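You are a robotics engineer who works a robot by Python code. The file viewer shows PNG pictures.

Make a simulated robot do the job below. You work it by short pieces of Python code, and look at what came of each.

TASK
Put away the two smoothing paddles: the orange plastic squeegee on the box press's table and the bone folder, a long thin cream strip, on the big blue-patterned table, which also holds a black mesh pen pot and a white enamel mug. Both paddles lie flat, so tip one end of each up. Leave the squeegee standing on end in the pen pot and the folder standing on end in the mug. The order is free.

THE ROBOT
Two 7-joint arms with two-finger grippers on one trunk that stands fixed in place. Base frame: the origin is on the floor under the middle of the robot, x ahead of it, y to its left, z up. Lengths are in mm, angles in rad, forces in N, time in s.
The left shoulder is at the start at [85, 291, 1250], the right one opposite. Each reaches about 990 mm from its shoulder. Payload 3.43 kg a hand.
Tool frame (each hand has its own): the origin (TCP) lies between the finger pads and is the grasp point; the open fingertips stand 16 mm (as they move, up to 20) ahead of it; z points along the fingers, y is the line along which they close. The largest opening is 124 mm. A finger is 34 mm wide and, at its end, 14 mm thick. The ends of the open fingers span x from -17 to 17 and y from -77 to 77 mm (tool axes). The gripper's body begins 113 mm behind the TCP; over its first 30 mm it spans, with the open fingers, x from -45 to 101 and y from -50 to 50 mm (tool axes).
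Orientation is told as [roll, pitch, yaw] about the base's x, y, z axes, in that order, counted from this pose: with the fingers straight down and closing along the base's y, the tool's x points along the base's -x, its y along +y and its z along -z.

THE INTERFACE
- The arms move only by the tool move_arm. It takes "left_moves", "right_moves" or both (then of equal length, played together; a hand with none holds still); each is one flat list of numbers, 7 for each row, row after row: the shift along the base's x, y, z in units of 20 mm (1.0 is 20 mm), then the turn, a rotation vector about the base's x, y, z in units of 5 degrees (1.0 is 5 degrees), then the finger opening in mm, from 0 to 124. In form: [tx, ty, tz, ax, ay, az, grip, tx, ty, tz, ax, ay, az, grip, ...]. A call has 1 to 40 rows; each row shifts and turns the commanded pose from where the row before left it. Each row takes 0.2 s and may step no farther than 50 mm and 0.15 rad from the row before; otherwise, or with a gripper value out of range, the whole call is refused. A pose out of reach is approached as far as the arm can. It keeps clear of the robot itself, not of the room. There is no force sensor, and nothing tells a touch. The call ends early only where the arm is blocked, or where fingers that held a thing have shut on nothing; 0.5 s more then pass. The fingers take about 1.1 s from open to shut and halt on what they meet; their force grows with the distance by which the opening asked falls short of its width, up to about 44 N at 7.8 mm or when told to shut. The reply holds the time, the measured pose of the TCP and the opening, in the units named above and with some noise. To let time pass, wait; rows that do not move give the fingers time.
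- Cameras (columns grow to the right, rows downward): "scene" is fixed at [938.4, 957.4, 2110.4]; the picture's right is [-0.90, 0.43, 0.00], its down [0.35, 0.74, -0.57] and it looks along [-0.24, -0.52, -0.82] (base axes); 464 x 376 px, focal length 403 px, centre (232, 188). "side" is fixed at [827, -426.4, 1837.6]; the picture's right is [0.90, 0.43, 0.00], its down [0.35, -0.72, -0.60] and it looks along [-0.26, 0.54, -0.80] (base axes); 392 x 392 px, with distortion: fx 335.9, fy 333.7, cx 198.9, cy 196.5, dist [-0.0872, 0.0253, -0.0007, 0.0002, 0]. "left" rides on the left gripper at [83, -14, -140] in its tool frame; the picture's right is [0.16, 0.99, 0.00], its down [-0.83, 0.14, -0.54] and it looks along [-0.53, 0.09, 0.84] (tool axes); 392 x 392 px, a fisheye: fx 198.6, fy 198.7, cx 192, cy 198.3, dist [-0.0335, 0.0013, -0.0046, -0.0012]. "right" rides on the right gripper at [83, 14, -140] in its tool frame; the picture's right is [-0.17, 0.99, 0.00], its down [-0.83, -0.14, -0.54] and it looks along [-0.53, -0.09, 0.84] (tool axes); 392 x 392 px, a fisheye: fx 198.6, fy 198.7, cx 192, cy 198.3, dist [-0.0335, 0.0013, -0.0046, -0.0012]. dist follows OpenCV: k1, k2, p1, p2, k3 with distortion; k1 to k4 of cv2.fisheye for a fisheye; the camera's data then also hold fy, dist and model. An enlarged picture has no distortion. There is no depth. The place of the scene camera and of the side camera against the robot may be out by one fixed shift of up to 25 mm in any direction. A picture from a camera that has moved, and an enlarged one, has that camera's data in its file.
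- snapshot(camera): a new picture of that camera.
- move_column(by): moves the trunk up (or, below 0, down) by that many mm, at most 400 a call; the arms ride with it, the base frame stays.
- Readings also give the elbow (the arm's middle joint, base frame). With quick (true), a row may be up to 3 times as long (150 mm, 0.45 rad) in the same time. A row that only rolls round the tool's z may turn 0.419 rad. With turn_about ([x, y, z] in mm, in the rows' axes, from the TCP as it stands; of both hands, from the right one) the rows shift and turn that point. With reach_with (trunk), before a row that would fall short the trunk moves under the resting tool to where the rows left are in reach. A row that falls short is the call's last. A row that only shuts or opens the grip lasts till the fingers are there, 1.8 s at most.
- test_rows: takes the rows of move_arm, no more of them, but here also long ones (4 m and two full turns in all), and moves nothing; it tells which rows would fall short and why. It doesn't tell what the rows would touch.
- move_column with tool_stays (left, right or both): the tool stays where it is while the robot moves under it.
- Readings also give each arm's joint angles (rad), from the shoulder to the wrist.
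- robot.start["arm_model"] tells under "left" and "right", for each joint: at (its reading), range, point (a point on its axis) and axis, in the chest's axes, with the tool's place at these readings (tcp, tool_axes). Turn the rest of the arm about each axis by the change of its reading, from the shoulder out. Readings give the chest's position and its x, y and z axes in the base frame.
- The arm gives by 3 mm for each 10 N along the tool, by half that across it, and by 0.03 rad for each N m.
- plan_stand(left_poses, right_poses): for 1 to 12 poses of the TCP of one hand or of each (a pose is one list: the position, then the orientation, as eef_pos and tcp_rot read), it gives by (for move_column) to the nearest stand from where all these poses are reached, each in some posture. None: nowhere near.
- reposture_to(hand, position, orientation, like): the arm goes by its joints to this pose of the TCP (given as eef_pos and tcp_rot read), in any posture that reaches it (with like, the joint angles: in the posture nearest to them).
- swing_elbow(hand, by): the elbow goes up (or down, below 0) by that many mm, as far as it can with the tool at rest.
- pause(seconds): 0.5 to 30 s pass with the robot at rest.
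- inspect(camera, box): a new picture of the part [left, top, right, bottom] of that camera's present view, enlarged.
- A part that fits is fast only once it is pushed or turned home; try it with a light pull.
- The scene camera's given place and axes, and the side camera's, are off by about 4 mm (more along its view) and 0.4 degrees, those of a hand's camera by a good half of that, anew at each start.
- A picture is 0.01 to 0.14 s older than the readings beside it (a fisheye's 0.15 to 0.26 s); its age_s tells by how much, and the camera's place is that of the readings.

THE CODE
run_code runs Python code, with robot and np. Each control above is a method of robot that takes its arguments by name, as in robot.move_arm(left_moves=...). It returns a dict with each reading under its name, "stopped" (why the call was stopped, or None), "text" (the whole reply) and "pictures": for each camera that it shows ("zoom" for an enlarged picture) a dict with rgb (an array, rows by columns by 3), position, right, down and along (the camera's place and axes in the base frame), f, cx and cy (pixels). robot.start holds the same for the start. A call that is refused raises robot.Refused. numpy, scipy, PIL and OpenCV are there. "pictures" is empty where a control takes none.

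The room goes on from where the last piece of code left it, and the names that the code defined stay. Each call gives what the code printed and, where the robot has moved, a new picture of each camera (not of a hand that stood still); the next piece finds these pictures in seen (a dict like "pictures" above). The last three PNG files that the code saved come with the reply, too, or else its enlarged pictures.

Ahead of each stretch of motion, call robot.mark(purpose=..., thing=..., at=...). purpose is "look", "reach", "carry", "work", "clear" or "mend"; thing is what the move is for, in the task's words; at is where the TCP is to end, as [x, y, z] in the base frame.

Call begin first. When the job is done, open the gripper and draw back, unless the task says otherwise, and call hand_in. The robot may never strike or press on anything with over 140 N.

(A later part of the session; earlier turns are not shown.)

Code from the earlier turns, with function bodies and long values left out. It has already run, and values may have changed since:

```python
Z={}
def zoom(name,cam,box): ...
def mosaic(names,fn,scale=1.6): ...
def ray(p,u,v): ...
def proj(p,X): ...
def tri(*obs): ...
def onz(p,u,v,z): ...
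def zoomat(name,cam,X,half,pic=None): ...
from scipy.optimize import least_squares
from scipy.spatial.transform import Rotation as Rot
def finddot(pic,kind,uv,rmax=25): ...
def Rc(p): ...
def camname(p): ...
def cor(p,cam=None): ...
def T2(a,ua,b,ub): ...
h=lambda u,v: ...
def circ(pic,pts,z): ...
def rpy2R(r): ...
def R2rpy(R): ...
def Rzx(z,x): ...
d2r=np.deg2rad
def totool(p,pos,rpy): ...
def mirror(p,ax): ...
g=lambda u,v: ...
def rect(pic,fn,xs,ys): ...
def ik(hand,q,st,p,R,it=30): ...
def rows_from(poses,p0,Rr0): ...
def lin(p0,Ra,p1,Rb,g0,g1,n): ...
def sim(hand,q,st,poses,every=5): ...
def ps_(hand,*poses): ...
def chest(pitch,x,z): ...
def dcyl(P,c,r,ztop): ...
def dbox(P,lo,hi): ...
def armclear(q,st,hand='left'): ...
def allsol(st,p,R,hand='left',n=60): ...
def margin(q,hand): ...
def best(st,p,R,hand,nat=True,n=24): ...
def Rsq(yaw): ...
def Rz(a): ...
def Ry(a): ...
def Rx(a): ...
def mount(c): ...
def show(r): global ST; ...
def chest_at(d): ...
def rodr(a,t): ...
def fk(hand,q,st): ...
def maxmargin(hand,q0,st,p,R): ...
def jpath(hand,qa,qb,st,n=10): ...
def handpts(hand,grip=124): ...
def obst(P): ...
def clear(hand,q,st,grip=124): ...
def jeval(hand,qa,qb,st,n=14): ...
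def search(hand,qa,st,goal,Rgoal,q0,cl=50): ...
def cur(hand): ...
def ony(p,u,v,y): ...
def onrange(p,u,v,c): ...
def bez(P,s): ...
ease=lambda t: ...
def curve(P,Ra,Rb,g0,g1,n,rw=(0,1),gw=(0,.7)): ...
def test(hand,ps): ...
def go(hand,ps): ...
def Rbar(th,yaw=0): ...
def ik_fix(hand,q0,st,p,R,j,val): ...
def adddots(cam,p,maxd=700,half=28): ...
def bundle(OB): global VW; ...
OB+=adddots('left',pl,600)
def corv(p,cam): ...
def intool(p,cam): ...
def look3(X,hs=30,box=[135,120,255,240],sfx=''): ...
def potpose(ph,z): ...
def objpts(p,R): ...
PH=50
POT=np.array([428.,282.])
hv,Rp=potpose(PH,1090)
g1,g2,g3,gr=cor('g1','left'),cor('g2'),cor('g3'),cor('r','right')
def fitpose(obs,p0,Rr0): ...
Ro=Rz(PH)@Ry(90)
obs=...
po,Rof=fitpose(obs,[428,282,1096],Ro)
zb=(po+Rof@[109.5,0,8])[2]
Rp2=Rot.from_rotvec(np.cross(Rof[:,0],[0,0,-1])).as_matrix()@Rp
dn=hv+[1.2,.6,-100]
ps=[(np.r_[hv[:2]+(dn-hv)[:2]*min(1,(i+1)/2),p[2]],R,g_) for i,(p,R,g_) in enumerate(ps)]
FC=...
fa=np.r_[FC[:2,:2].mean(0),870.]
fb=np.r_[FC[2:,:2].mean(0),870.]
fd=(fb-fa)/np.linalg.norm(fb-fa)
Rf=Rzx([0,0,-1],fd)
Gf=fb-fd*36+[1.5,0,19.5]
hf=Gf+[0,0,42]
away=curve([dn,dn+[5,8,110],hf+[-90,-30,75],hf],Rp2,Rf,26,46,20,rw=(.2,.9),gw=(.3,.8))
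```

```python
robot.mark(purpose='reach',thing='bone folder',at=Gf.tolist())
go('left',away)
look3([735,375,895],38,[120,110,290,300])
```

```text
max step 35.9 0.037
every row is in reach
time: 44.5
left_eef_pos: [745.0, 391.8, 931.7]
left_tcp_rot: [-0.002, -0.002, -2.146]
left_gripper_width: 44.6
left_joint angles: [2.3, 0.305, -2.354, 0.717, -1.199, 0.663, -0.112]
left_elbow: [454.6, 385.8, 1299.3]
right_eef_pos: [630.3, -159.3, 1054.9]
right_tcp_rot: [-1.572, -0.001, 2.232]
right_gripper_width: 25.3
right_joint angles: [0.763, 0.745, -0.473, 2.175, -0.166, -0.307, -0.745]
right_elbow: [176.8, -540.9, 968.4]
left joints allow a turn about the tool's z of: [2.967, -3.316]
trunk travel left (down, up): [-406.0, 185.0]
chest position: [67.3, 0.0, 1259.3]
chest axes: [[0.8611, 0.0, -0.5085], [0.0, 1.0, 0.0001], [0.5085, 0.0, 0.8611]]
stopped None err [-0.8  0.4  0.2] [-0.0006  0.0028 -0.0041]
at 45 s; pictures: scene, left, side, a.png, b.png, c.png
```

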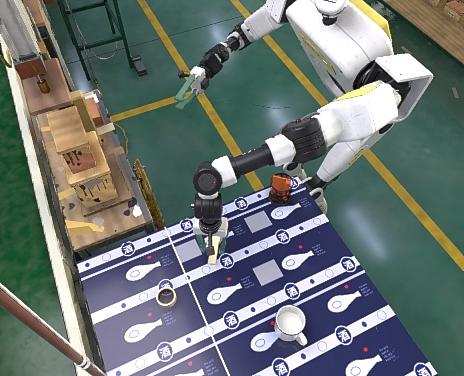

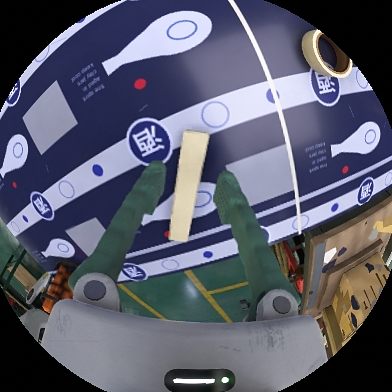

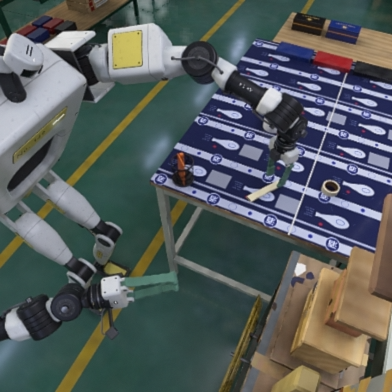

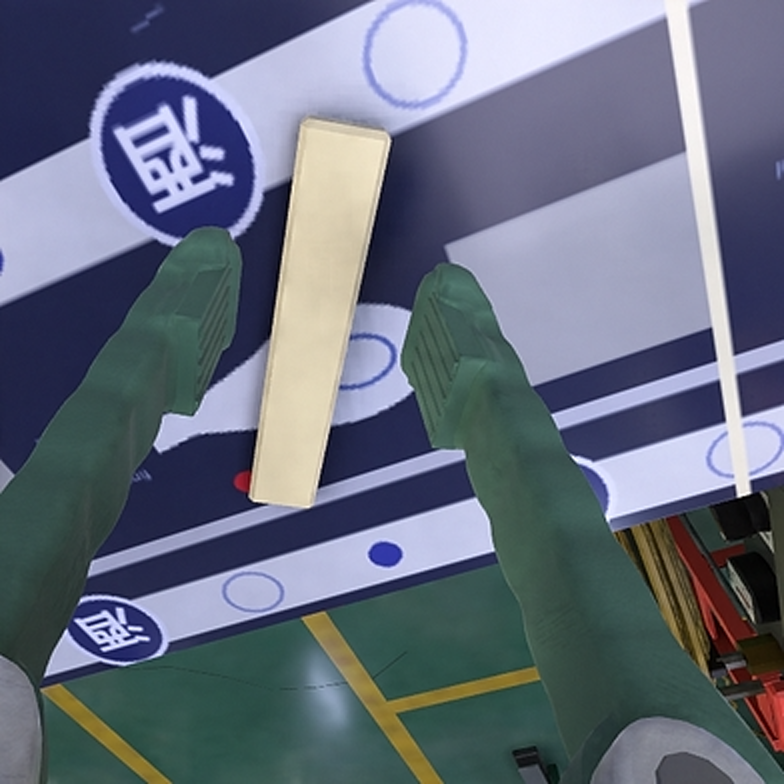

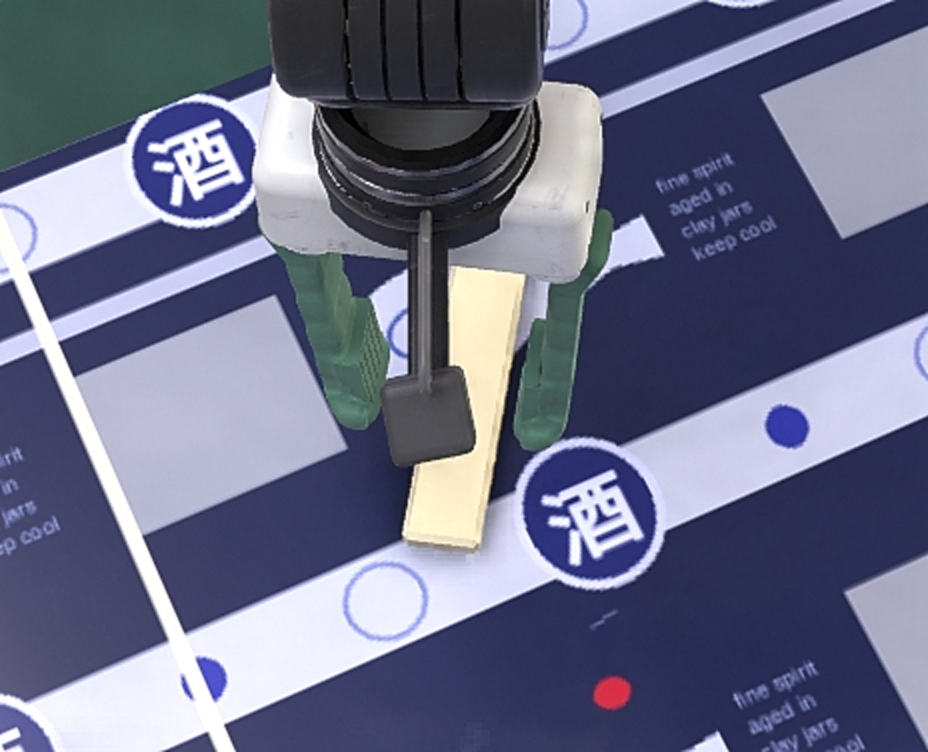

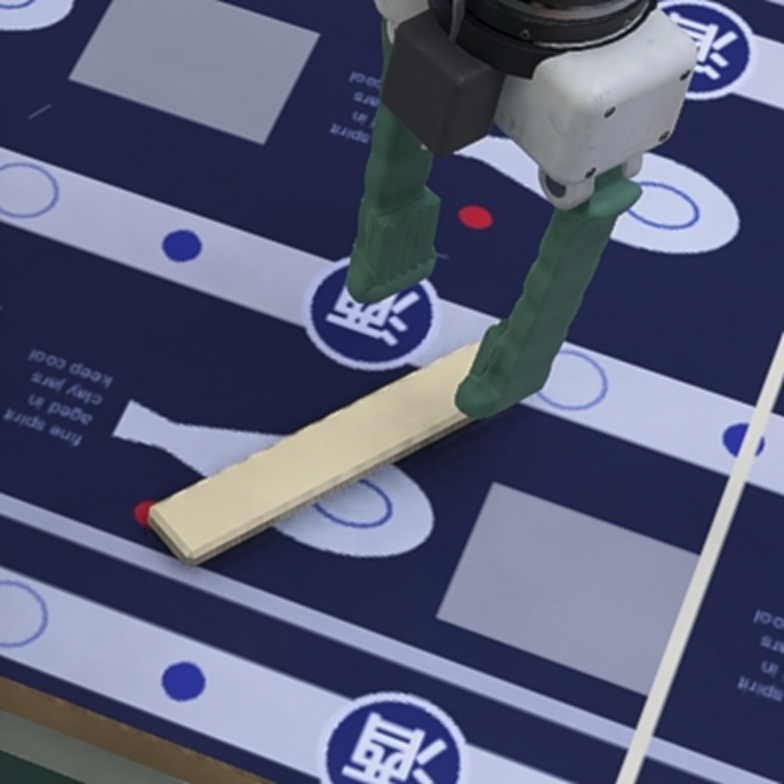

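```python
pl=seen['left'];new=adddots('left',pl,450);OB+=new
SH,ZT,CC,DD=bundle(OB)
g1,g2,g3=corv('g1','left'),cor('g2'),cor('g3');t1=intool('g1','left')
Rt=Rc(g1)@Rc(t1).T;pt=g1['position']-Rt@t1['position']
print('tool in fixed frame',pt.round(1),'height over table',(pt[2]-ZT).round(1),'z',Rt[:,2].round(4))
print('pad corners',tri((g1,*h(196,323)),(g2,*h(533,320)),(g3,*h(440,197))),tri((g1,*h(193,414)),(g3,*h(378,224))),tri((g1,*h(459,361)),(g2,*h(365,313))),tri((g1,*h(433,447)),(g3,*h(487,328))))
print('pad in tool',tri((t1,*h(196,323)),(mirror(t1,0),*h(193,414)),(mirror(t1,1),*h(459,361)),(mirror(mirror(t1,0),1),*h(433,447))))
F4=np.array([onz(g1,*h(*uv),ZT+6.5) for uv in((301,117),(392,132),(248,502),(314,508))]);print(((F4-pt)@Rt).round(1))
print('top corner',tri((g1,*h(310,504)),(g3,*h(190,549))),tri((g1,*h(253,499)),(g3,*h(158,505))))
zoomat('r','right',[735,370,895],18);mosaic(['r'],'c.png',2)
```

```text
1 [ 4.2 -9.7] 2174 1214
2 [ 3.9 -7.1] 1119 662
4 [ 1.2 -4.4] 449 476
5 [  2.9 -11.3] 3491 983
12 [ 1.3 -5.3] 494 495
13 [  3.1 -13.3] 3038 787
17 [ 4.  -7.2] 774 552
shift [5.4 6.1 2.6] zt 871.2 +- 1.3 cost 9.9 pad [  4.75  55.96 -22.4 ] dot1 [709.  244.9]
[[ 0.1417 -0.4797 -1.1519  0.0056 -0.0006  0.0026]
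 [ 0.4029  0.2893  1.2715  0.0024 -0.0007  0.0005]
 [ 1.4677  0.8337  0.2083  0.     -0.0018  0.0004]
 [-0.1981  0.4114  3.7006  0.0007  0.0009  0.002 ]]
[[-0.4231  0.9028  0.0498  0.0001  0.0005 -0.0027]
 [ 0.2048  0.1674  0.2835  0.0016  0.0001 -0.0007]
 [ 0.0217 -0.2379 -0.8004 -0.0014  0.0017  0.0057]
 [ 0.5925 -0.1506  0.0047 -0.0004 -0.0012 -0.0003]
 [-0.4281 -0.6912  0.4125 -0.0006  0.0006 -0.0005]]
tool in fixed frame [744.5 390.3 931.9] height over table 60.7 z [-0.0034 -0.0017 -0.9999]
pad corners (array([726.3, 410.3, 962.4]), [9.1, 11.0, 3.6]) (array([714.4, 396. , 954.1]), [1.0, 1.0]) (array([766.3, 357.9, 920.5]), [6.9, 6.9]) (array([761.5, 366.7, 955.1]), [0.2, 0.2])
pad in tool (array([ 11.8, -27.6, -21.5]), [0.7, 0.1, 0.5, 0.3])
[[  38.   -13.2   54.1]
 [  38.2   12.8   54. ]
 [-113.   -13.1   54.6]
 [-111.9   13.5   54.5]]
top corner (array([693.5, 292.6, 878.7]), [1.0, 1.0]) (array([675.7, 305.3, 880. ]), [0.1, 0.1])
at 45 s; pictures: c.png
```

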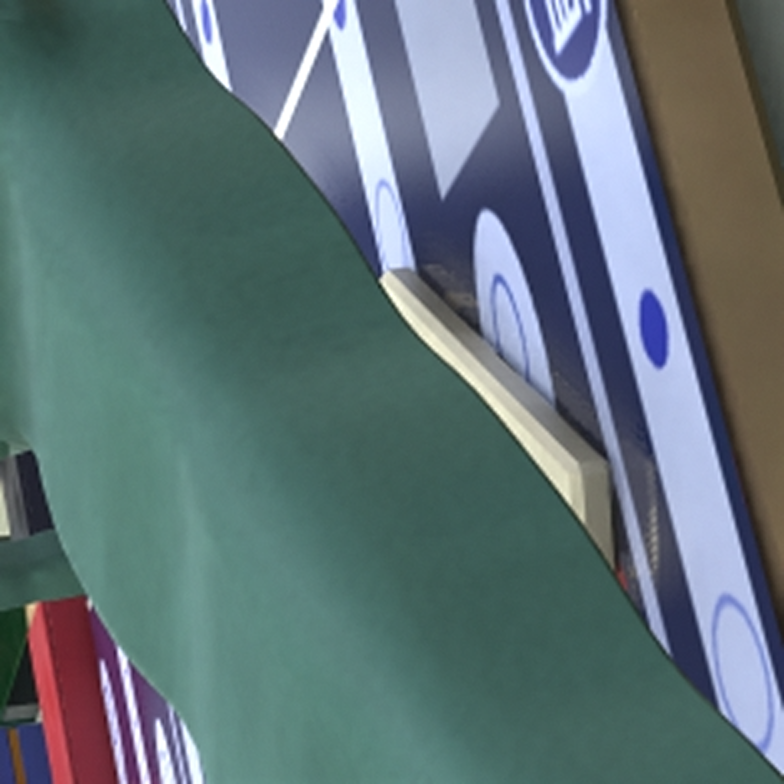

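```python
Gf=hf-[0,0,41.6]
go('left',curve([hf,Gf],Rf,Rf,46,40,6)+[(Gf,Rf,40.),(Gf,Rf,0.)])
zoom('k0','left',[120,110,290,300])
assert 20<ST['left_gripper_width']<30
lf=Gf+[-12,22,60]
robot.mark(purpose='carry',thing='bone folder',at=[655,725,985])
go('left',curve([Gf,Gf+[0,0,35],lf],Rf,Rf,0,0,6))
look3([715,395,930],38,[120,110,290,300]);mosaic(['k0','g1'],'a.png',2)
```

```text
max step 10.4 0.0
every row is in reach
time: 47.1
left_eef_pos: [746.4, 391.1, 891.0]
left_tcp_rot: [-0.002, -0.002, -2.146]
left_gripper_width: 26.2
left_joint angles: [2.227, 0.302, -2.342, 0.688, -1.148, 0.632, -0.096]
left_elbow: [460.0, 383.0, 1273.3]
right_eef_pos: [630.4, -159.3, 1054.7]
right_tcp_rot: [-1.572, -0.001, 2.232]
right_gripper_width: 25.3
right_joint angles: [0.763, 0.745, -0.473, 2.175, -0.166, -0.307, -0.745]
right_elbow: [176.8, -540.9, 968.4]
left joints allow a turn about the tool's z of: [3.142, -3.491]
trunk travel left (down, up): [-406.0, 185.0]
chest position: [67.5, 0.1, 1259.3]
chest axes: [[0.861, 0.0, -0.5086], [0.0, 1.0, 0.0], [0.5086, 0.0, 0.861]]
stopped None err [ 0.6 -0.3  1.1] [-0.0006  0.0028 -0.0041]
max step 16.4 0.0
every row is in reach
time: 48.6
left_eef_pos: [732.9, 413.4, 951.1]
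left_tcp_rot: [0.0, -0.002, -2.146]
left_gripper_width: 26.2
left_joint angles: [2.349, 0.375, -2.327, 0.794, -1.234, 0.623, -0.136]
left_elbow: [448.3, 411.9, 1314.1]
right_eef_pos: [630.4, -159.3, 1054.6]
right_tcp_rot: [-1.572, -0.001, 2.232]
right_gripper_width: 25.3
right_joint angles: [0.763, 0.745, -0.473, 2.173, -0.166, -0.307, -0.745]
right_elbow: [176.8, -540.9, 968.4]
left joints allow a turn about the tool's z of: [2.967, -3.316]
trunk travel left (down, up): [-406.0, 185.0]
chest position: [67.5, 0.1, 1259.3]
chest axes: [[0.861, -0.0001, -0.5086], [0.0001, 1.0, 0.0], [0.5086, 0.0, 0.861]]
stopped None err [-0.9 -0.   1.2] [-0.0017  0.0011 -0.0041]
at 49 s; pictures: scene, left, side, b.png, c.png, a.png
```

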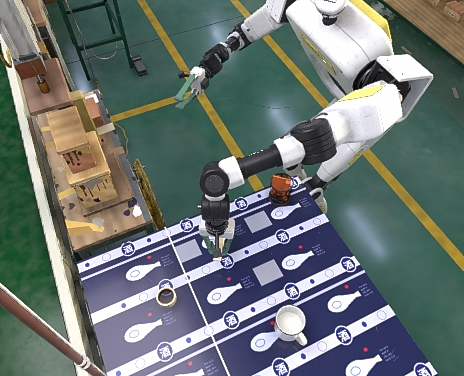

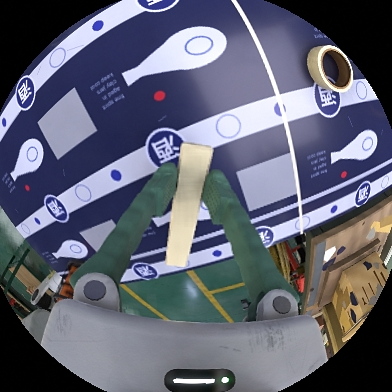

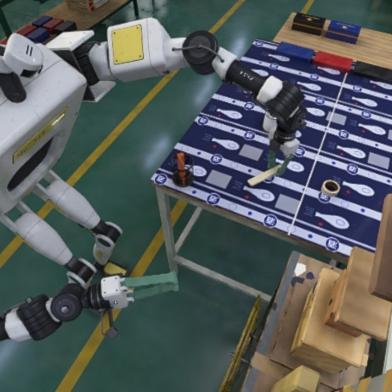

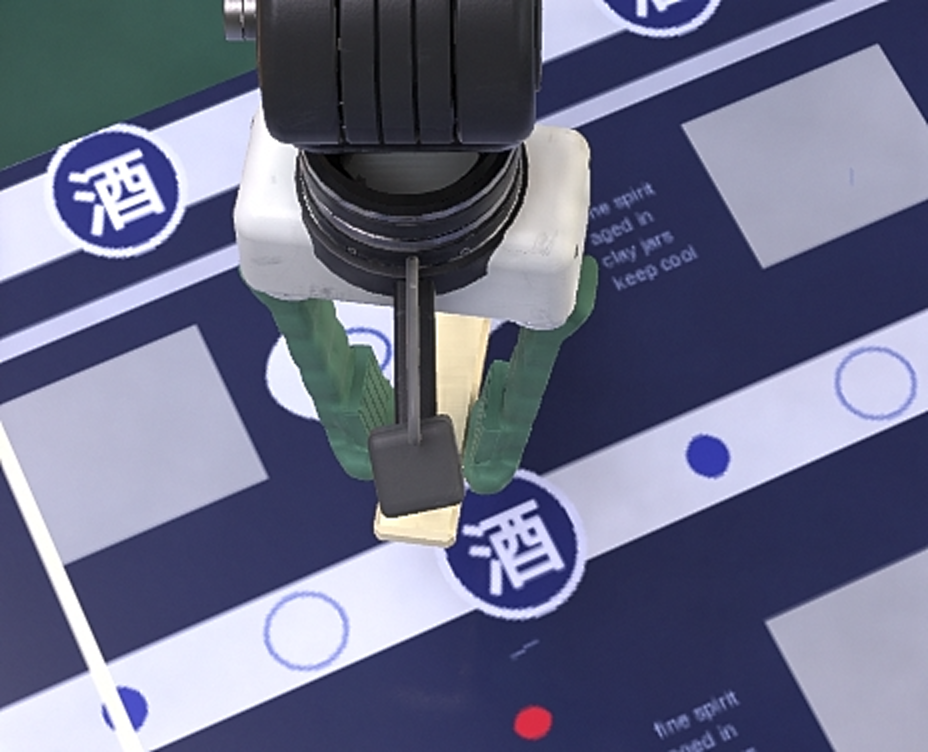

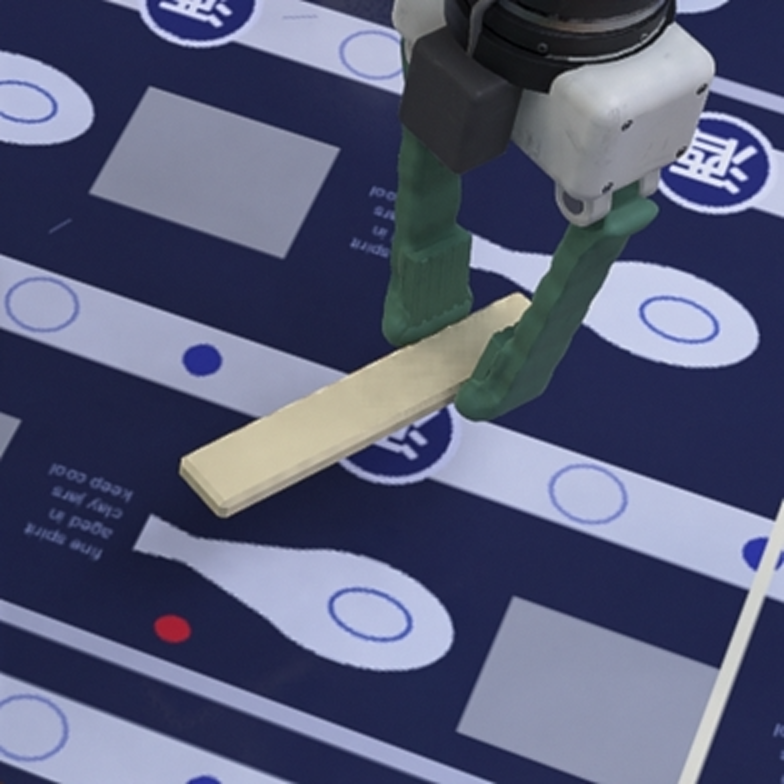

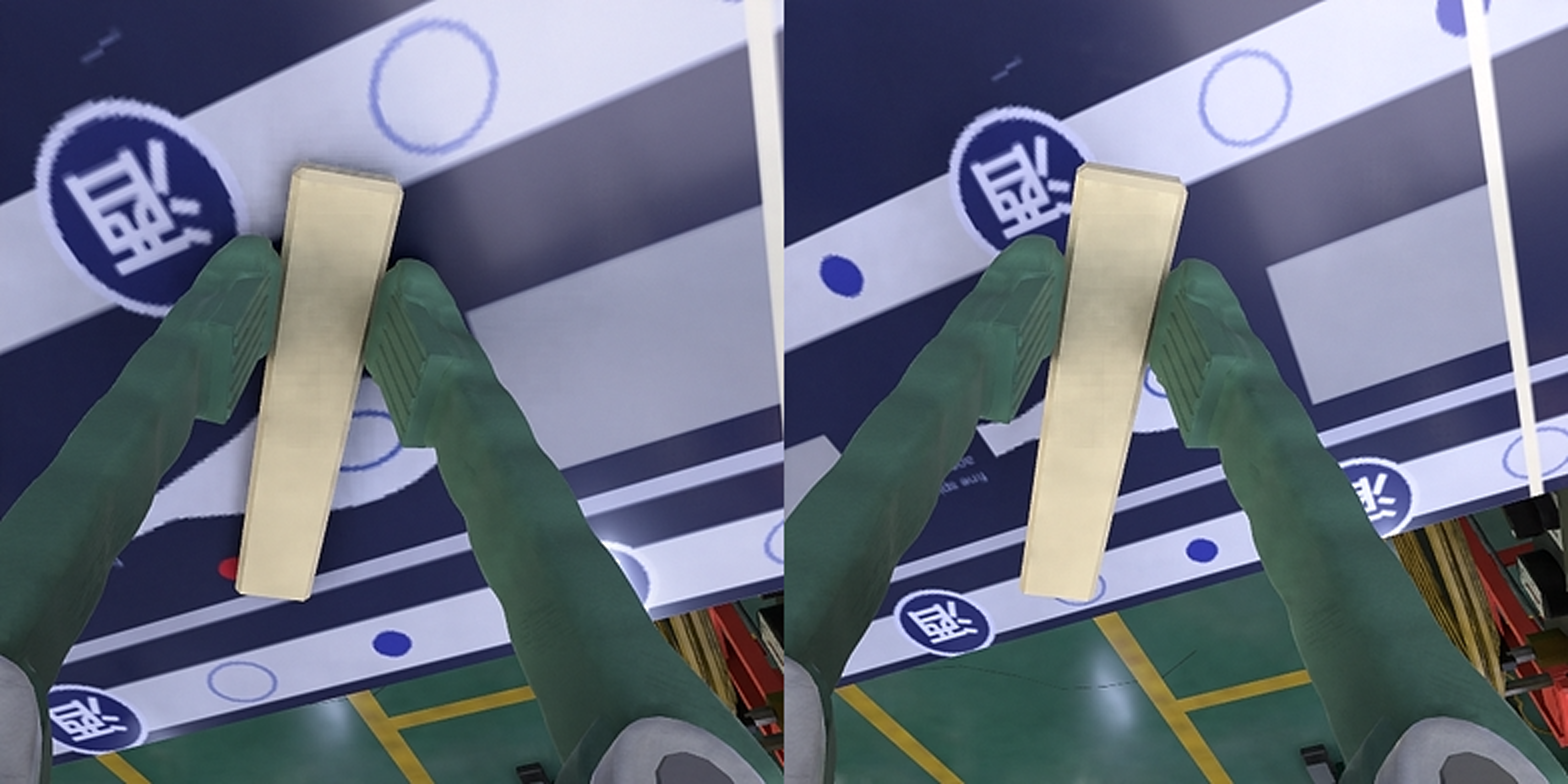

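```python
zoom('m1','scene',[268,302,314,348]);zoom('m2','side',[256,101,294,139]);mosaic(['m1','m2'],'a.png',2)
ms,md=cor('mug_scene'),cor('mug_side')
rimc=T2('mug_scene',(237,160),'mug_side',(200,151));print(rimc);MUG=rimc[0][:2]
def oncyl(p,u,v,c,r):
    o,d=ray(p,u,v);w=o[:2]-c;a=d[:2]@d[:2];b=w@d[:2];t=(-b+np.sqrt(b*b-a*(w@w-r*r)))/a;return (o+t*d).round(1)
for r_ in(37,39.5):print(r_,oncyl(ms,222,116,MUG,r_),oncyl(md,191,172,MUG,r_))
LEAN=12
def mugpose(az,r,z):
    a=np.array([np.cos(d2r(az)),np.sin(d2r(az)),0]);R=Rbar(LEAN,az);return np.r_[MUG,z]+a*r-R@np.array([-112.7,0,20.5]),R
def fpts(p,R): return np.array([[x,y,z] for x in(-113,-75,-35,0,38) for y in(-13,13) for z in(11,21)])@R.T+p
for az in (20,35,50):
    hm,Rm_=mugpose(az,12,968);fm,_=mugpose(az,18.5,874)
    ps=curve([lf,lf+[-25,90,85],hm+[0,-90,15],hm],Rf,Rm_,0,0,20,rw=(0,.9));full=ps+lin(hm,Rm_,fm,Rm_,0,0,5)
    print(az,hm.round(),fm.round(),'obj clear',[obst(fpts(p,R)).min().round() for p,R,_ in ps[::2]])
    q=sim('left',ST['left_joint angles'],ST,full);print(armclear(q,ST));test('left',full)
```

```text
(array([639. , 710.8, 948.8]), [0.2, 0.2])
37 [623.5 677.2 908.7] [630.  746.7 900.3]
39.5 [621.5 675.4 901.1] [629.6 749.2 898.3]
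20 [ 653.  716. 1082.] [660. 718. 988.] obj clear [np.float64(49.0), np.float64(52.0), np.float64(58.0), np.float64(65.0), np.float64(73.0), np.float64(81.0), np.float64(39.0), np.float64(18.0), np.float64(17.0), np.float64(16.0)]
5 [721. 455. 986.] [ 2.51  0.61 -2.25  1.26 -1.16  0.21 -0.03] elb [ 396.  491. 1361.] j5 [ 647.  395. 1295.] err 0.0
10 [ 684.  565. 1054.] [ 2.79  1.04 -2.4   1.85 -0.98 -0.5  -0.24] elb [ 266.  611. 1366.] j5 [ 499.  479. 1297.] err 0.0
15 [ 657.  675. 1084.] [ 2.88  1.62 -2.54  1.94 -0.13 -0.7  -1.42] elb [ 102.  676. 1229.] j5 [ 367.  615. 1180.] err 0.0
20 [ 653.  716. 1082.] [ 2.82  1.68 -2.54  1.84  0.07 -0.55 -1.61] elb [  83.  675. 1212.] j5 [ 351.  650. 1146.] err 0.0
25 [660. 718. 988.] [ 2.36  1.46 -2.54  1.69  0.5  -0.55 -1.5 ] elb [ 150.  671. 1239.] j5 [ 358.  653. 1056.] err 0.0
(320, 156)
max step 29.0 0.129
every row is in reach
35 [ 652.  720. 1082.] [657. 723. 988.] obj clear [np.float64(49.0), np.float64(52.0), np.float64(58.0), np.float64(65.0), np.float64(73.0), np.float64(81.0), np.float64(40.0), np.float64(18.0), np.float64(17.0), np.float64(16.0)]
5 [721. 455. 986.] [ 2.5   0.58 -2.26  1.23 -1.19  0.23  0.  ] elb [ 403.  480. 1361.] j5 [ 655.  386. 1295.] err 0.0
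10 [ 683.  567. 1054.] [ 2.76  0.89 -2.41  1.79 -1.13 -0.48  0.02] elb [ 305.  577. 1388.] j5 [ 528.  438. 1300.] err 0.0
15 [ 655.  678. 1084.] [ 2.82  1.42 -2.55  1.96 -0.32 -1.04 -1.02] elb [ 160.  669. 1279.] j5 [ 408.  572. 1202.] err 0.0
20 [ 652.  720. 1082.] [ 2.72  1.52 -2.55  1.89  0.11 -0.95 -1.42] elb [ 131.  674. 1250.] j5 [ 382.  610. 1153.] err 0.0
25 [657. 723. 988.] [ 2.34  1.35 -2.54  1.74  0.47 -0.94 -1.39] elb [ 190.  663. 1247.] j5 [ 388.  613. 1061.] err 0.0
(273, 156)
max step 29.4 0.122
every row is in reach
50 [ 649.  723. 1082.] [653. 728. 988.] obj clear [np.float64(49.0), np.float64(52.0), np.float64(58.0), np.float64(65.0), np.float64(74.0), np.float64(82.0), np.float64(42.0), np.float64(18.0), np.float64(17.0), np.float64(16.0)]
5 [721. 455. 986.] [ 2.49  0.54 -2.27  1.18 -1.22  0.25  0.02] elb [ 410.  468. 1360.] j5 [ 663.  377. 1294.] err 0.0
10 [ 682.  568. 1054.] [ 2.72  0.75 -2.43  1.71 -1.26 -0.41  0.22] elb [ 340.  538. 1400.] j5 [ 559.  402. 1298.] err 0.0
15 [ 652.  681. 1084.] [ 2.72  1.01 -2.53  1.85 -1.17 -1.08  0.1 ] elb [ 281.  606. 1356.] j5 [ 498.  484. 1235.] err 0.0
20 [ 649.  723. 1082.] [ 2.72  1.21 -2.54  1.84 -0.69 -1.23 -0.46] elb [ 225.  644. 1316.] j5 [ 461.  551. 1205.] err 0.0
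25 [653. 728. 988.] [ 2.42  1.17 -2.55  1.73 -0.19 -1.27 -0.71] elb [ 251.  639. 1275.] j5 [ 453.  568. 1101.] err 0.0
(240, 156)
max step 29.8 0.119
every row is in reach
at 49 s; pictures: scene, side, a.png
```

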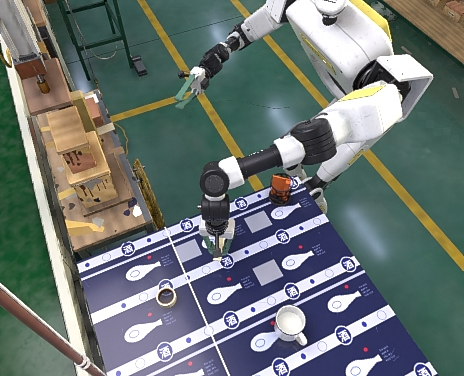

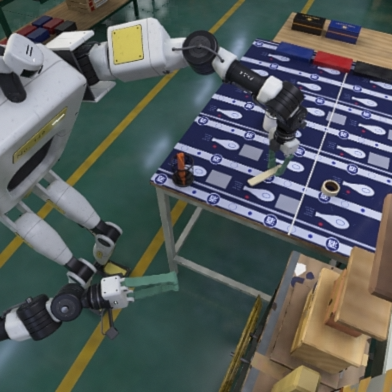

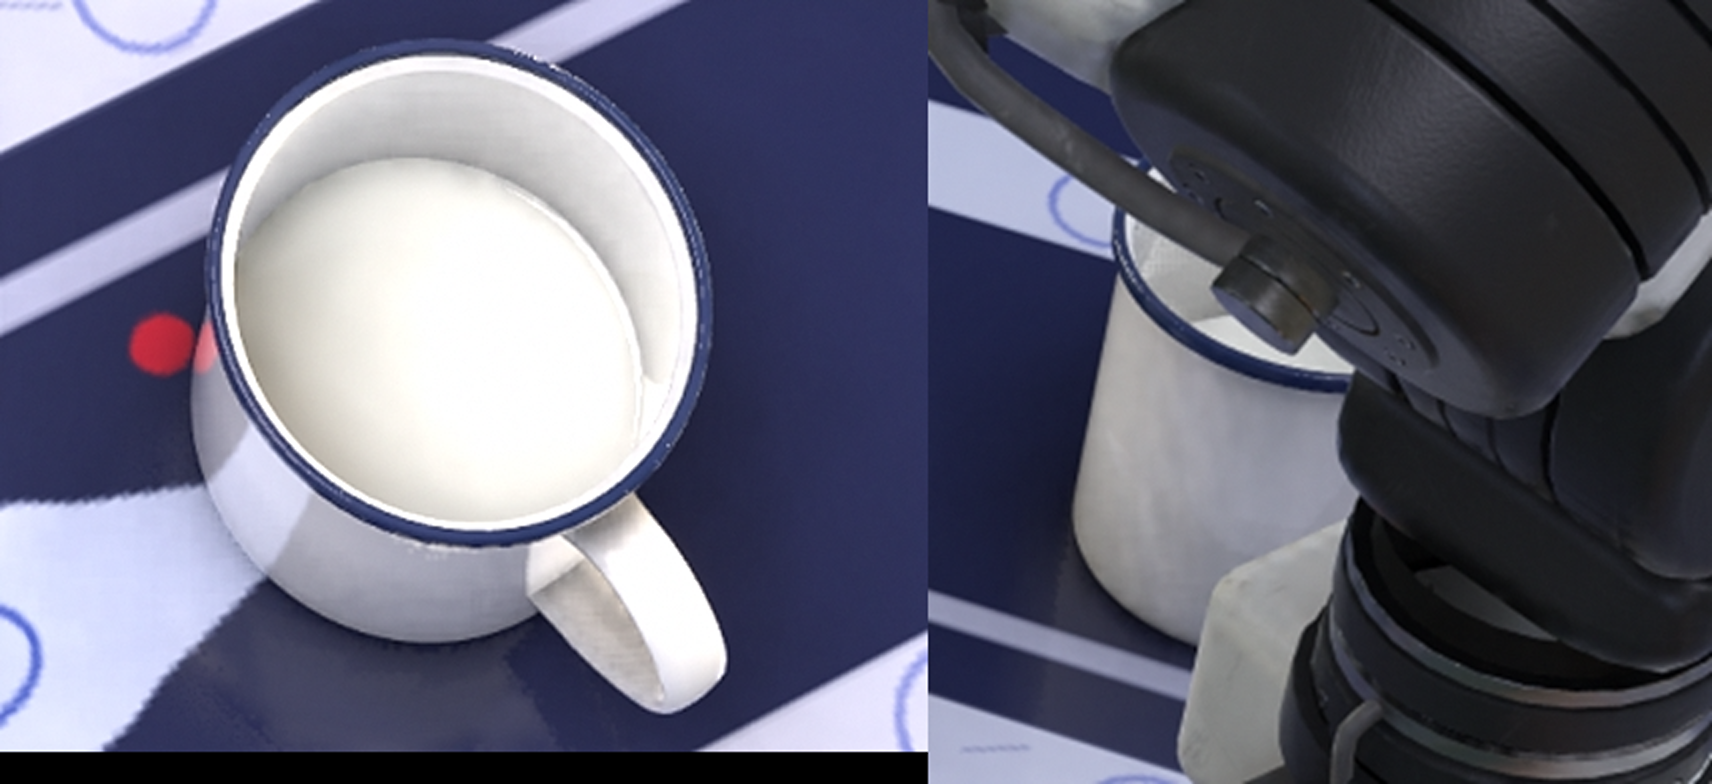

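```python
m1=cor('m1');l2=corv('L2','left')
for r_ in (39.5,41):
    print('r',r_)
    for uv in ((243,250),(290,200),(340,168),(400,157),(470,170),(540,208),(600,275),(632,340),(640,400)): print('scene',oncyl(m1,*h(*uv),MUG,r_))
    for uv in ((624-464,175),(640-464,172),(660-464,172),(680-464,178),(688-464,182)): print('side',oncyl(md,*uv,MUG,r_))
    for uv in ((520,570),(550,576),(590,571),(615,558),(630,542)): print('left',oncyl(l2,*h(*uv),MUG,r_))
def stretch(im,lo,hi): return np.clip((im.astype(float)-lo)/(hi-lo)*255,0,255).astype(np.uint8)
mosaic([stretch(Z['m1']['rgb'],150,255)],'a.png',2);mosaic([stretch(Z['mug_side']['rgb'][95:285,110:290],60,230)],'b.png',4);mosaic([stretch(Z['L2']['rgb'][205:340,225:345],60,255)],'c.png',6)
```

```text
r 39.5
scene [659.8 677.2 904. ]
scene [646.6 672.  900.6]
scene [636.  671.4 903.1]
scene [624.5 674.  901.6]
scene [613.1 680.9 898.3]
scene [604.3 692.  895.6]
scene [599.7 706.8 892.4]
scene [600.5 719.5 892.3]
scene [603.9 728.9 889.1]
side [609.9 737.5 897.2]
side [619.5 745.2 897.7]
side [633.  749.8 899.1]
side [648.3 749.2 899.5]
side [655.  746.9 899.9]
left [675.7 696.2 899.7]
left [678.4 713.9 898.8]
left [671.  733.9 899. ]
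left [660.  744.3 898.5]
left [648.9 749.  897. ]
r 41
scene [656.2 673.6 888.7]
scene [644.8 670.2 893. ]
scene [634.5 670.  897.4]
scene [623.3 672.9 896.9]
scene [612.  680.  894.1]
scene [603.1 691.1 891.3]
scene [598.3 705.8 887.5]
scene [598.7 718.3 885.9]
scene [601.4 727.2 880.2]
side [609.5 739.3 895.8]
side [619.2 746.7 896.5]
side [632.8 751.3 897.9]
side [648.1 750.8 898.2]
side [654.8 748.6 898.5]
left [677.7 697.2 897.7]
left [679.8 714.7 897.4]
left [672.3 734.7 897.7]
left [661.4 745.2 897. ]
left [650.5 750.2 895.2]
at 49 s; pictures: a.png, b.png, c.png
```

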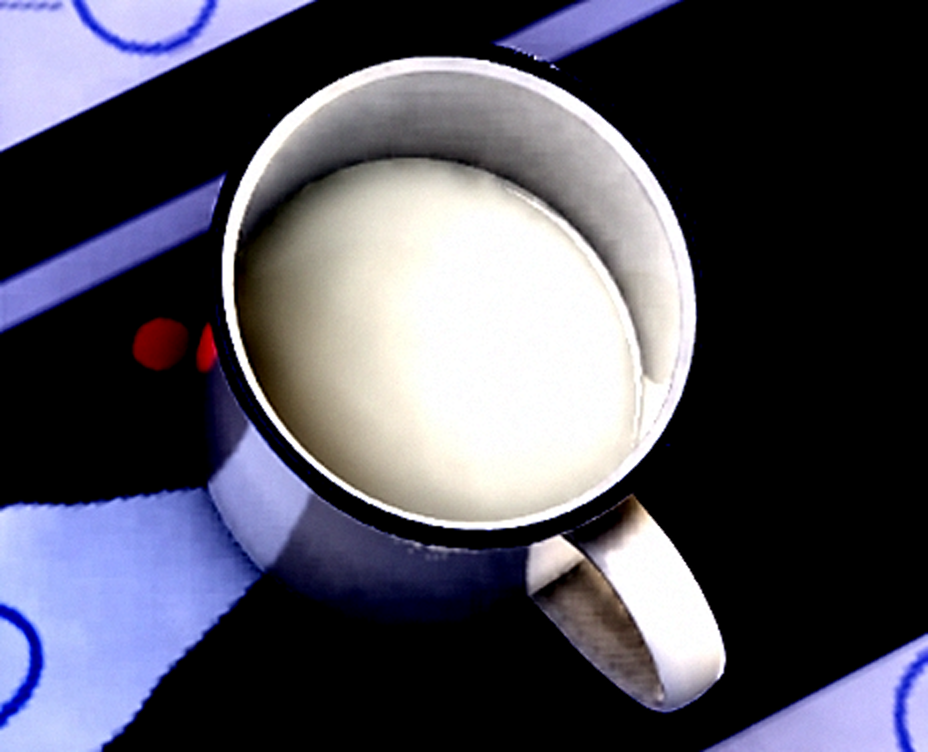

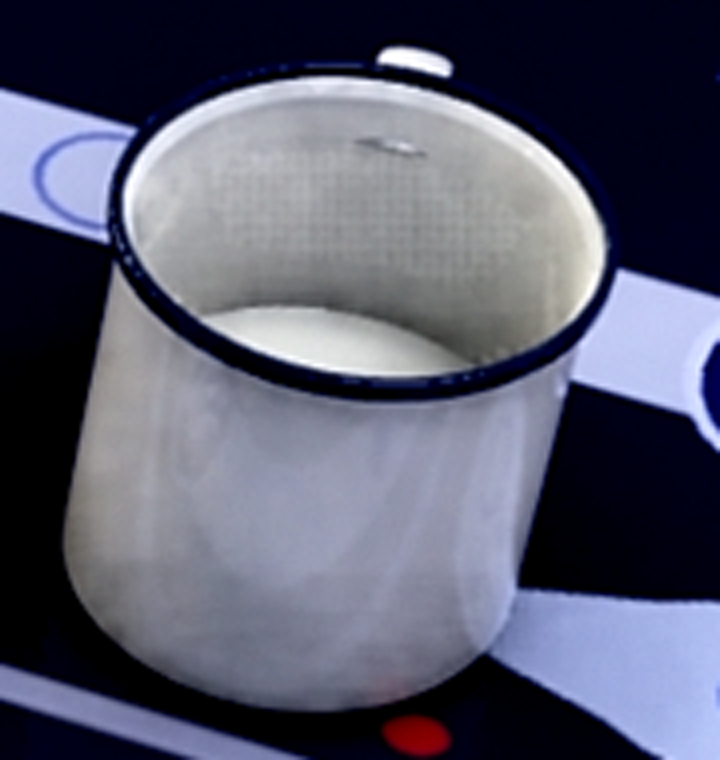

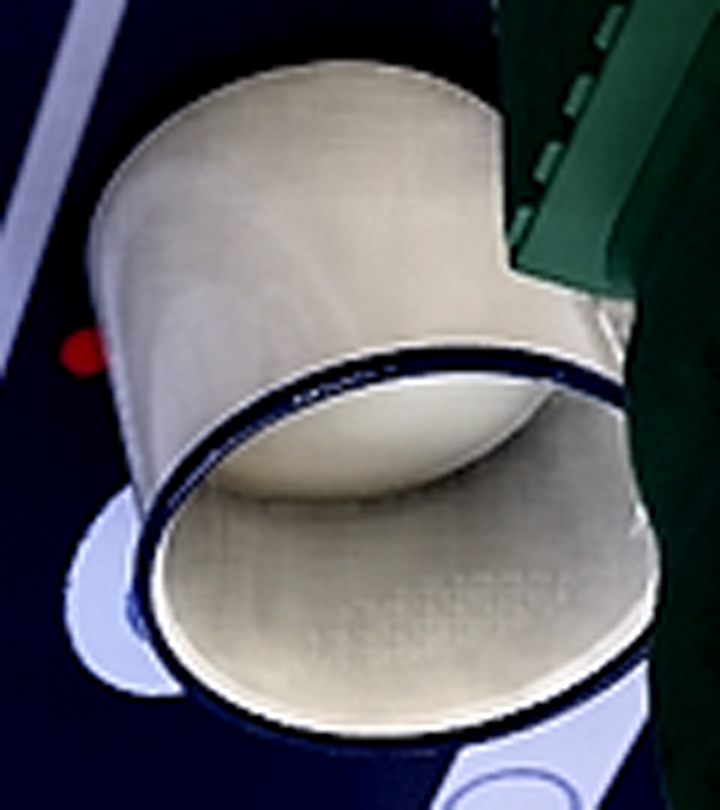

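```python
LEAN=7;AZ=42
hm,Rm_=mugpose(AZ,22,968)
ps=curve([lf,lf+[-25,90,85],hm+[0,-90,18],hm],Rf,Rm_,0,0,21,rw=(0,.9))
assert test('left',ps+lin(hm,Rm_,mugpose(AZ,26,874)[0],Rm_,0,0,5))
robot.mark(purpose='carry',thing='bone folder',at=hm.tolist())
go('left',ps)
look3([650,720,1010],42,[110,130,280,330])
zoomat('r','right',[645,715,1000],22);mosaic(['g3','r'],'c.png',2)
```

```text
max step 28.3 0.122
every row is in reach
max step 28.3 0.122
every row is in reach
time: 53.4
left_eef_pos: [650.3, 721.0, 1082.8]
left_tcp_rot: [-0.032, 1.447, -2.438]
left_gripper_width: 26.2
left_joint angles: [2.494, 1.415, -2.466, 1.874, 0.403, -1.143, -1.518]
left_elbow: [169.7, 665.3, 1254.6]
right_eef_pos: [630.5, -159.3, 1054.6]
right_tcp_rot: [-1.572, -0.001, 2.232]
right_gripper_width: 25.3
right_joint angles: [0.761, 0.744, -0.475, 2.173, -0.166, -0.305, -0.747]
right_elbow: [176.8, -540.9, 968.4]
left joints allow a turn about the tool's z of: [1.396, -4.712]
trunk travel left (down, up): [-406.0, 185.0]
chest position: [67.4, 0.1, 1260.0]
chest axes: [[0.8613, 0.0, -0.508], [0.0, 1.0, 0.0], [0.508, 0.0, 0.8613]]
stopped None err [-0.1 -0.1  0.4] [0.0019 0.0038 0.0023]
at 53 s; pictures: scene, left, side, a.png, b.png, c.png
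```

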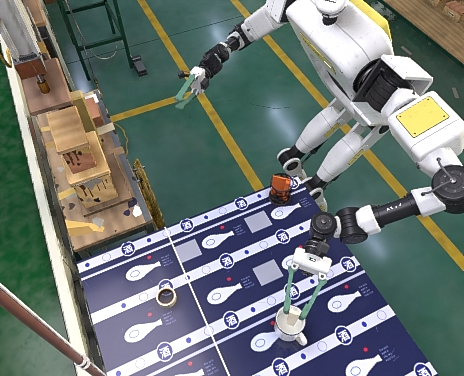

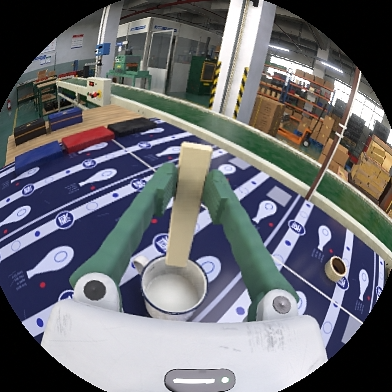

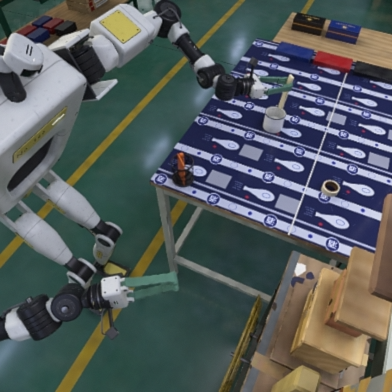

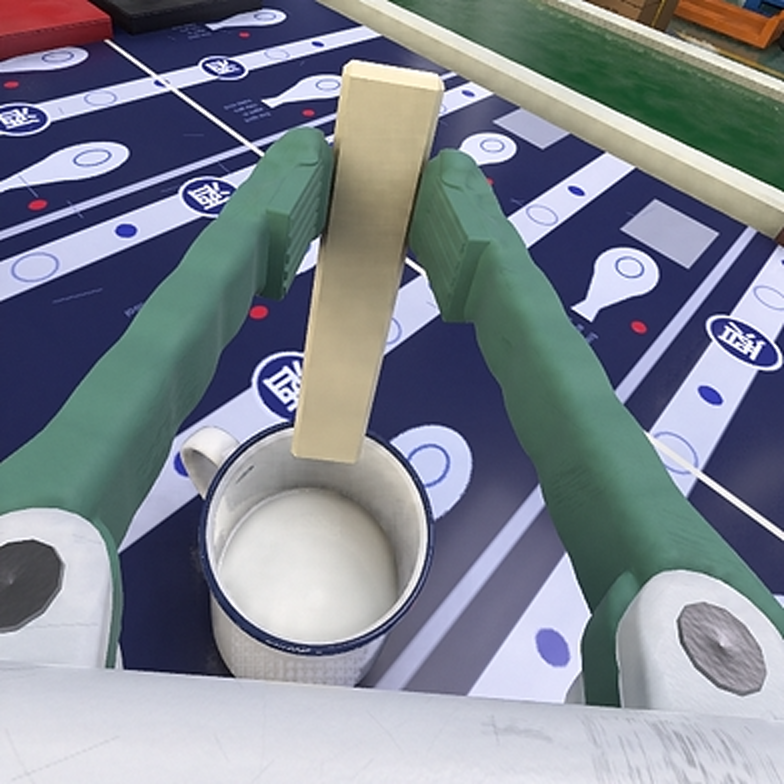

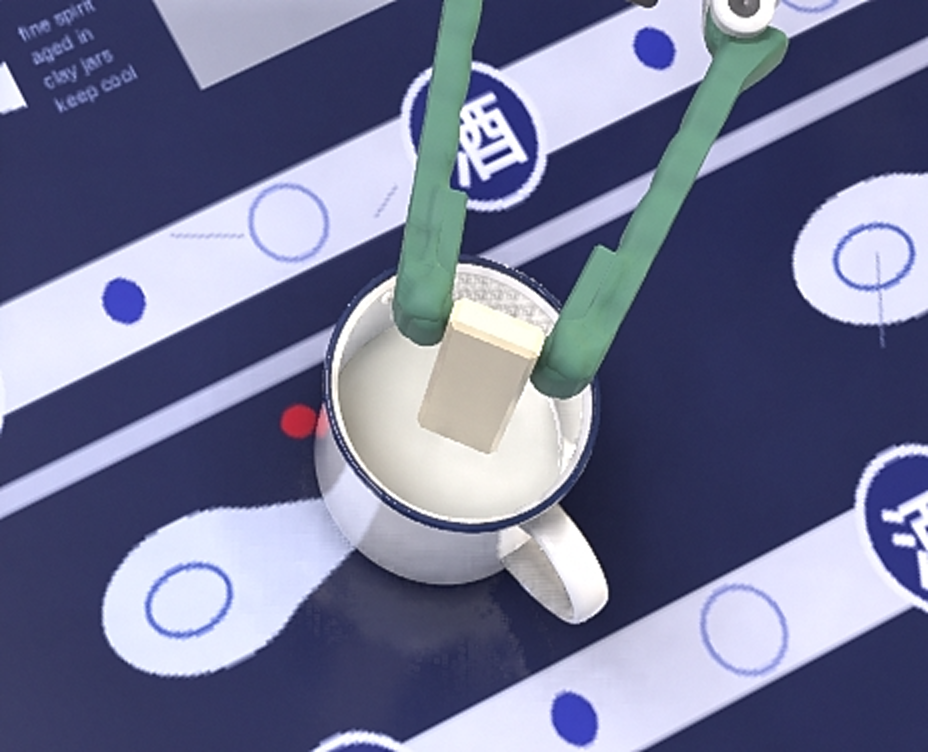

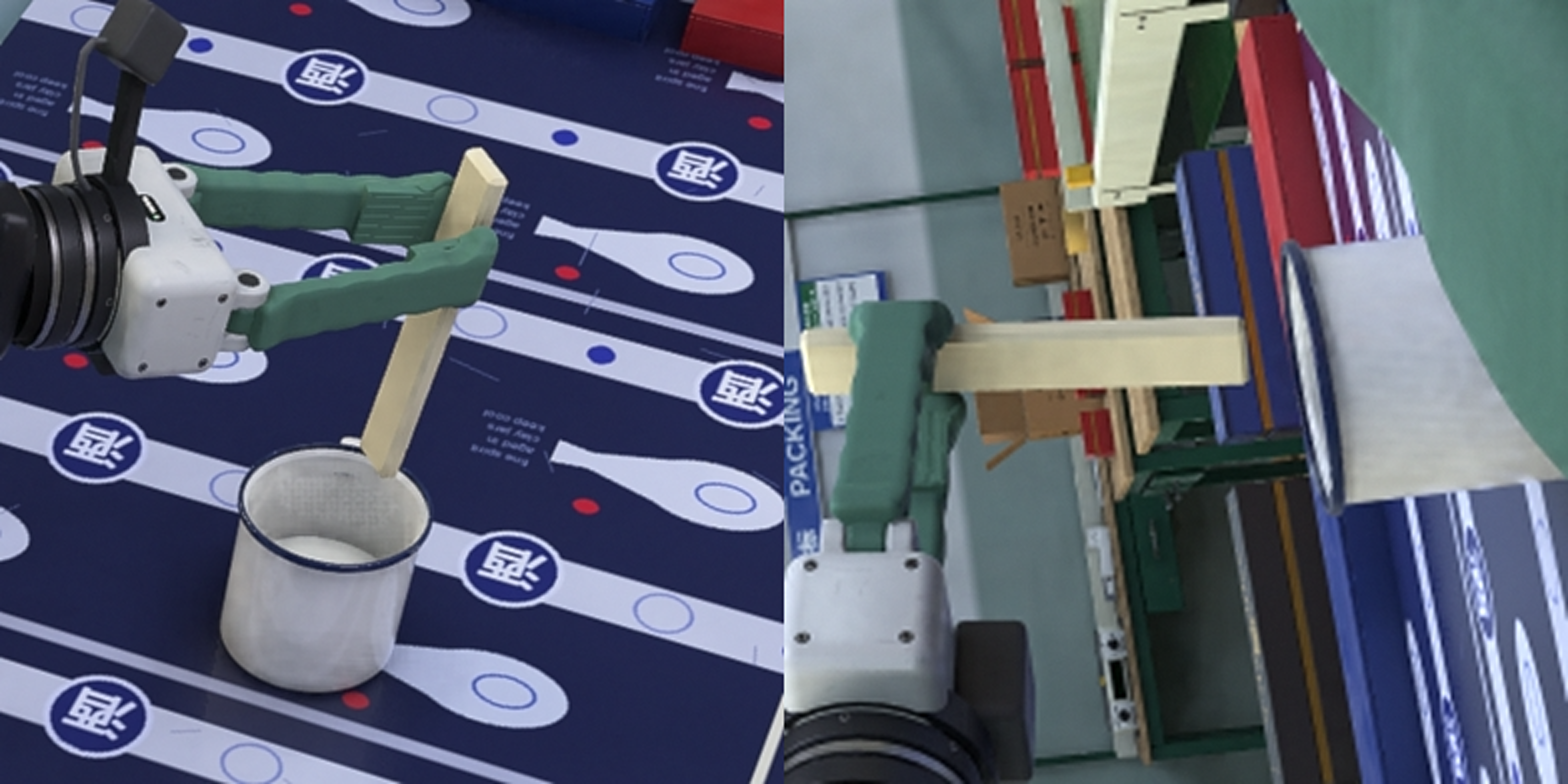

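```python
pl=seen['left'];OB+=adddots('left',pl,520);SH,ZT,CC,DD=bundle(OB)
g1,g2,g3=corv('g1','left'),cor('g2'),cor('g3')
rimc=T2('mug_scene',(237,160),'mug_side',(200,151));MUG=rimc[0][:2];print('rim',rimc)
obs=[(g2,(-112,12,20),(419,426)),(g2,(-112,-12,20),(490,452)),(g2,(37.5,0,16),(497,325)),(g3,(37.5,0,16),(486,166)),(g3,(-112.5,12.5,16),(391,476)),(g3,(-112,-12,12),(361,444))]
pf,Rff=fitpose(obs,hm,Rm_);a=np.array([np.cos(d2r(AZ)),np.sin(d2r(AZ)),0]);b=np.array([-a[1],a[0],0])
foot=pf+Rff@[-112.7,0,20.5];print('tcp fit-cmd',(pf-hm).round(1),'axis',Rff[:,0].round(3),'foot r,t,z',((foot-np.r_[MUG,0])@a).round(1),((foot-np.r_[MUG,0])@b).round(1),foot[2].round(1))
print('left cam rim outer',circ(g1,[h(199,540),h(435,535),h(240,447),h(400,453)],949),'inner',circ(g1,[h(212,545),h(421,540),h(250,460),h(390,465)],944))
for r_ in(39.5,41):print([oncyl(g1,*h(*uv),MUG,r_) for uv in((240,523),(270,498),(310,488),(350,498),(385,535))])
print('foot near face by left cam',onz(g1,*h(325,461),foot[2]+1.5).round(1),(pf+Rff@[-112,0,12]).round(1))
zoom('k0','left',[135,225,215,305]);mosaic(['k0'],'a.png',2)
```

```text
8 [-1.6 -4.7] 758 796
9 [ 3.5 -0.1] 691 924
16 [ 3.2 -0.4] 421 1081
shift [5.3 6.  3.4] zt 871.5 +- 1.2 cost 13.3 pad [  4.77  56.11 -22.63] dot1 [708.8 245.1]
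[[-0.0795 -0.3217 -1.5961  0.0054 -0.0003  0.0034]
 [ 0.0841  0.2797  1.3727  0.0025 -0.0004  0.0012]
 [ 1.618   0.9244 -0.3835 -0.0001 -0.0027  0.0003]
 [-0.1928  0.5284  3.1224  0.0008  0.0008  0.0021]]
[[-0.3088  1.4505  0.037   0.0009  0.0008 -0.0032]
 [ 0.0794  0.0954  0.3237  0.0016  0.0003 -0.001 ]
 [ 0.2307 -0.0065 -0.7933 -0.0019  0.0018  0.0046]
 [ 0.8523 -0.068  -0.0105 -0.0007 -0.0013 -0.0014]
 [-0.6169 -0.6265  0.3171 -0.0007 -0.0001 -0.001 ]
 [-0.246  -0.726   0.0698 -0.001   0.0006  0.0051]]
rim (array([639.1, 711.3, 949.2]), [0.2, 0.2])
res [-0.8  0.1  0.6  0.9 -0.1 -0.6  0.8 -1.6 -0.5  1.1 -1.2  0.4]
tcp fit-cmd [-0.2  0.5  0.3] axis [0.092 0.073 0.993] foot r,t,z 22.3 1.6 968.4
left cam rim outer (array([638.9, 708.7]), np.float64(44.6)) inner (array([638.7, 708.3]), np.float64(40.1))
[array([634. , 750.5, 887.2]), array([650.6, 749.1, 891.6]), array([667.1, 739.1, 894.5]), array([677.2, 721.7, 896.9]), array([676.2, 697.6, 898.7])]
[array([635.4, 752.1, 882.7]), array([651.7, 750.3, 888.3]), array([668.3, 740.1, 891.6]), array([678.5, 722.5, 894. ]), array([678. , 698.4, 894.6])]
foot near face by left cam [647.1 718.2 969.9] [648.6 721.7 970. ]
at 53 s; pictures: a.png
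```

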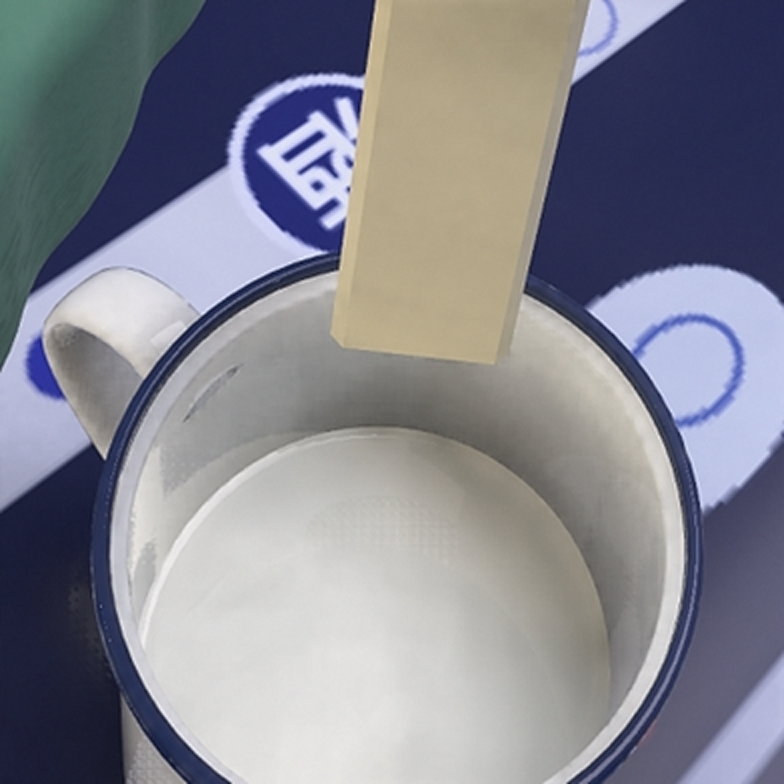

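```python
k0=corv('k0','left');m1=cor('m1')
for z in (894,897,900,903):
    print(z,circ(k0,[h(142,630),h(190,515),h(280,447),h(380,426),h(480,452),h(570,525),h(610,650)],z),circ(m1,[h(243,250),h(290,200),h(400,157),h(470,170),h(540,208),h(600,275),h(632,340),h(640,400)],z))
r=25.0
m_a,_=mugpose(AZ,r,896);m_a=m_a-1.4*b
robot.mark(purpose='carry',thing='bone folder',at=m_a.tolist())
go('left',curve([hm,m_a],Rm_,Rm_,0,0,10))
look3([650,720,950],36,[135,225,215,305])
```

```text
894 (array([641.1, 710. ]), np.float64(40.2)) (array([638.5, 709.1]), np.float64(39.0))
897 (array([640.1, 709.3]), np.float64(39.8)) (array([639.2, 709.7]), np.float64(38.9))
900 (array([639.1, 708.6]), np.float64(39.3)) (array([640. , 710.3]), np.float64(38.8))
903 (array([638.1, 707.9]), np.float64(38.9)) (array([640.7, 711. ]), np.float64(38.7))
max step 11.1 0.0
every row is in reach
time: 55.8
left_eef_pos: [652.4, 723.0, 1009.9]
left_tcp_rot: [-0.028, 1.447, -2.436]
left_gripper_width: 26.2
left_joint angles: [2.032, 1.332, -2.211, 1.749, 0.688, -1.112, -1.623]
left_elbow: [199.6, 660.9, 1221.5]
right_eef_pos: [630.4, -159.2, 1054.9]
right_tcp_rot: [-1.572, -0.001, 2.232]
right_gripper_width: 25.3
right_joint angles: [0.761, 0.744, -0.475, 2.173, -0.166, -0.305, -0.747]
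right_elbow: [176.8, -540.9, 968.4]
left joints allow a turn about the tool's z of: [1.571, -4.887]
trunk travel left (down, up): [-406.0, 185.0]
chest position: [67.2, 0.1, 1260.1]
chest axes: [[0.8615, 0.0, -0.5078], [0.0, 1.0, 0.0], [0.5078, 0.0, 0.8615]]
stopped None err [-1.3  0.4 -0.5] [0.0015 0.0035 0.0003]
at 56 s; pictures: scene, left, side, a.png, b.png, c.png
```

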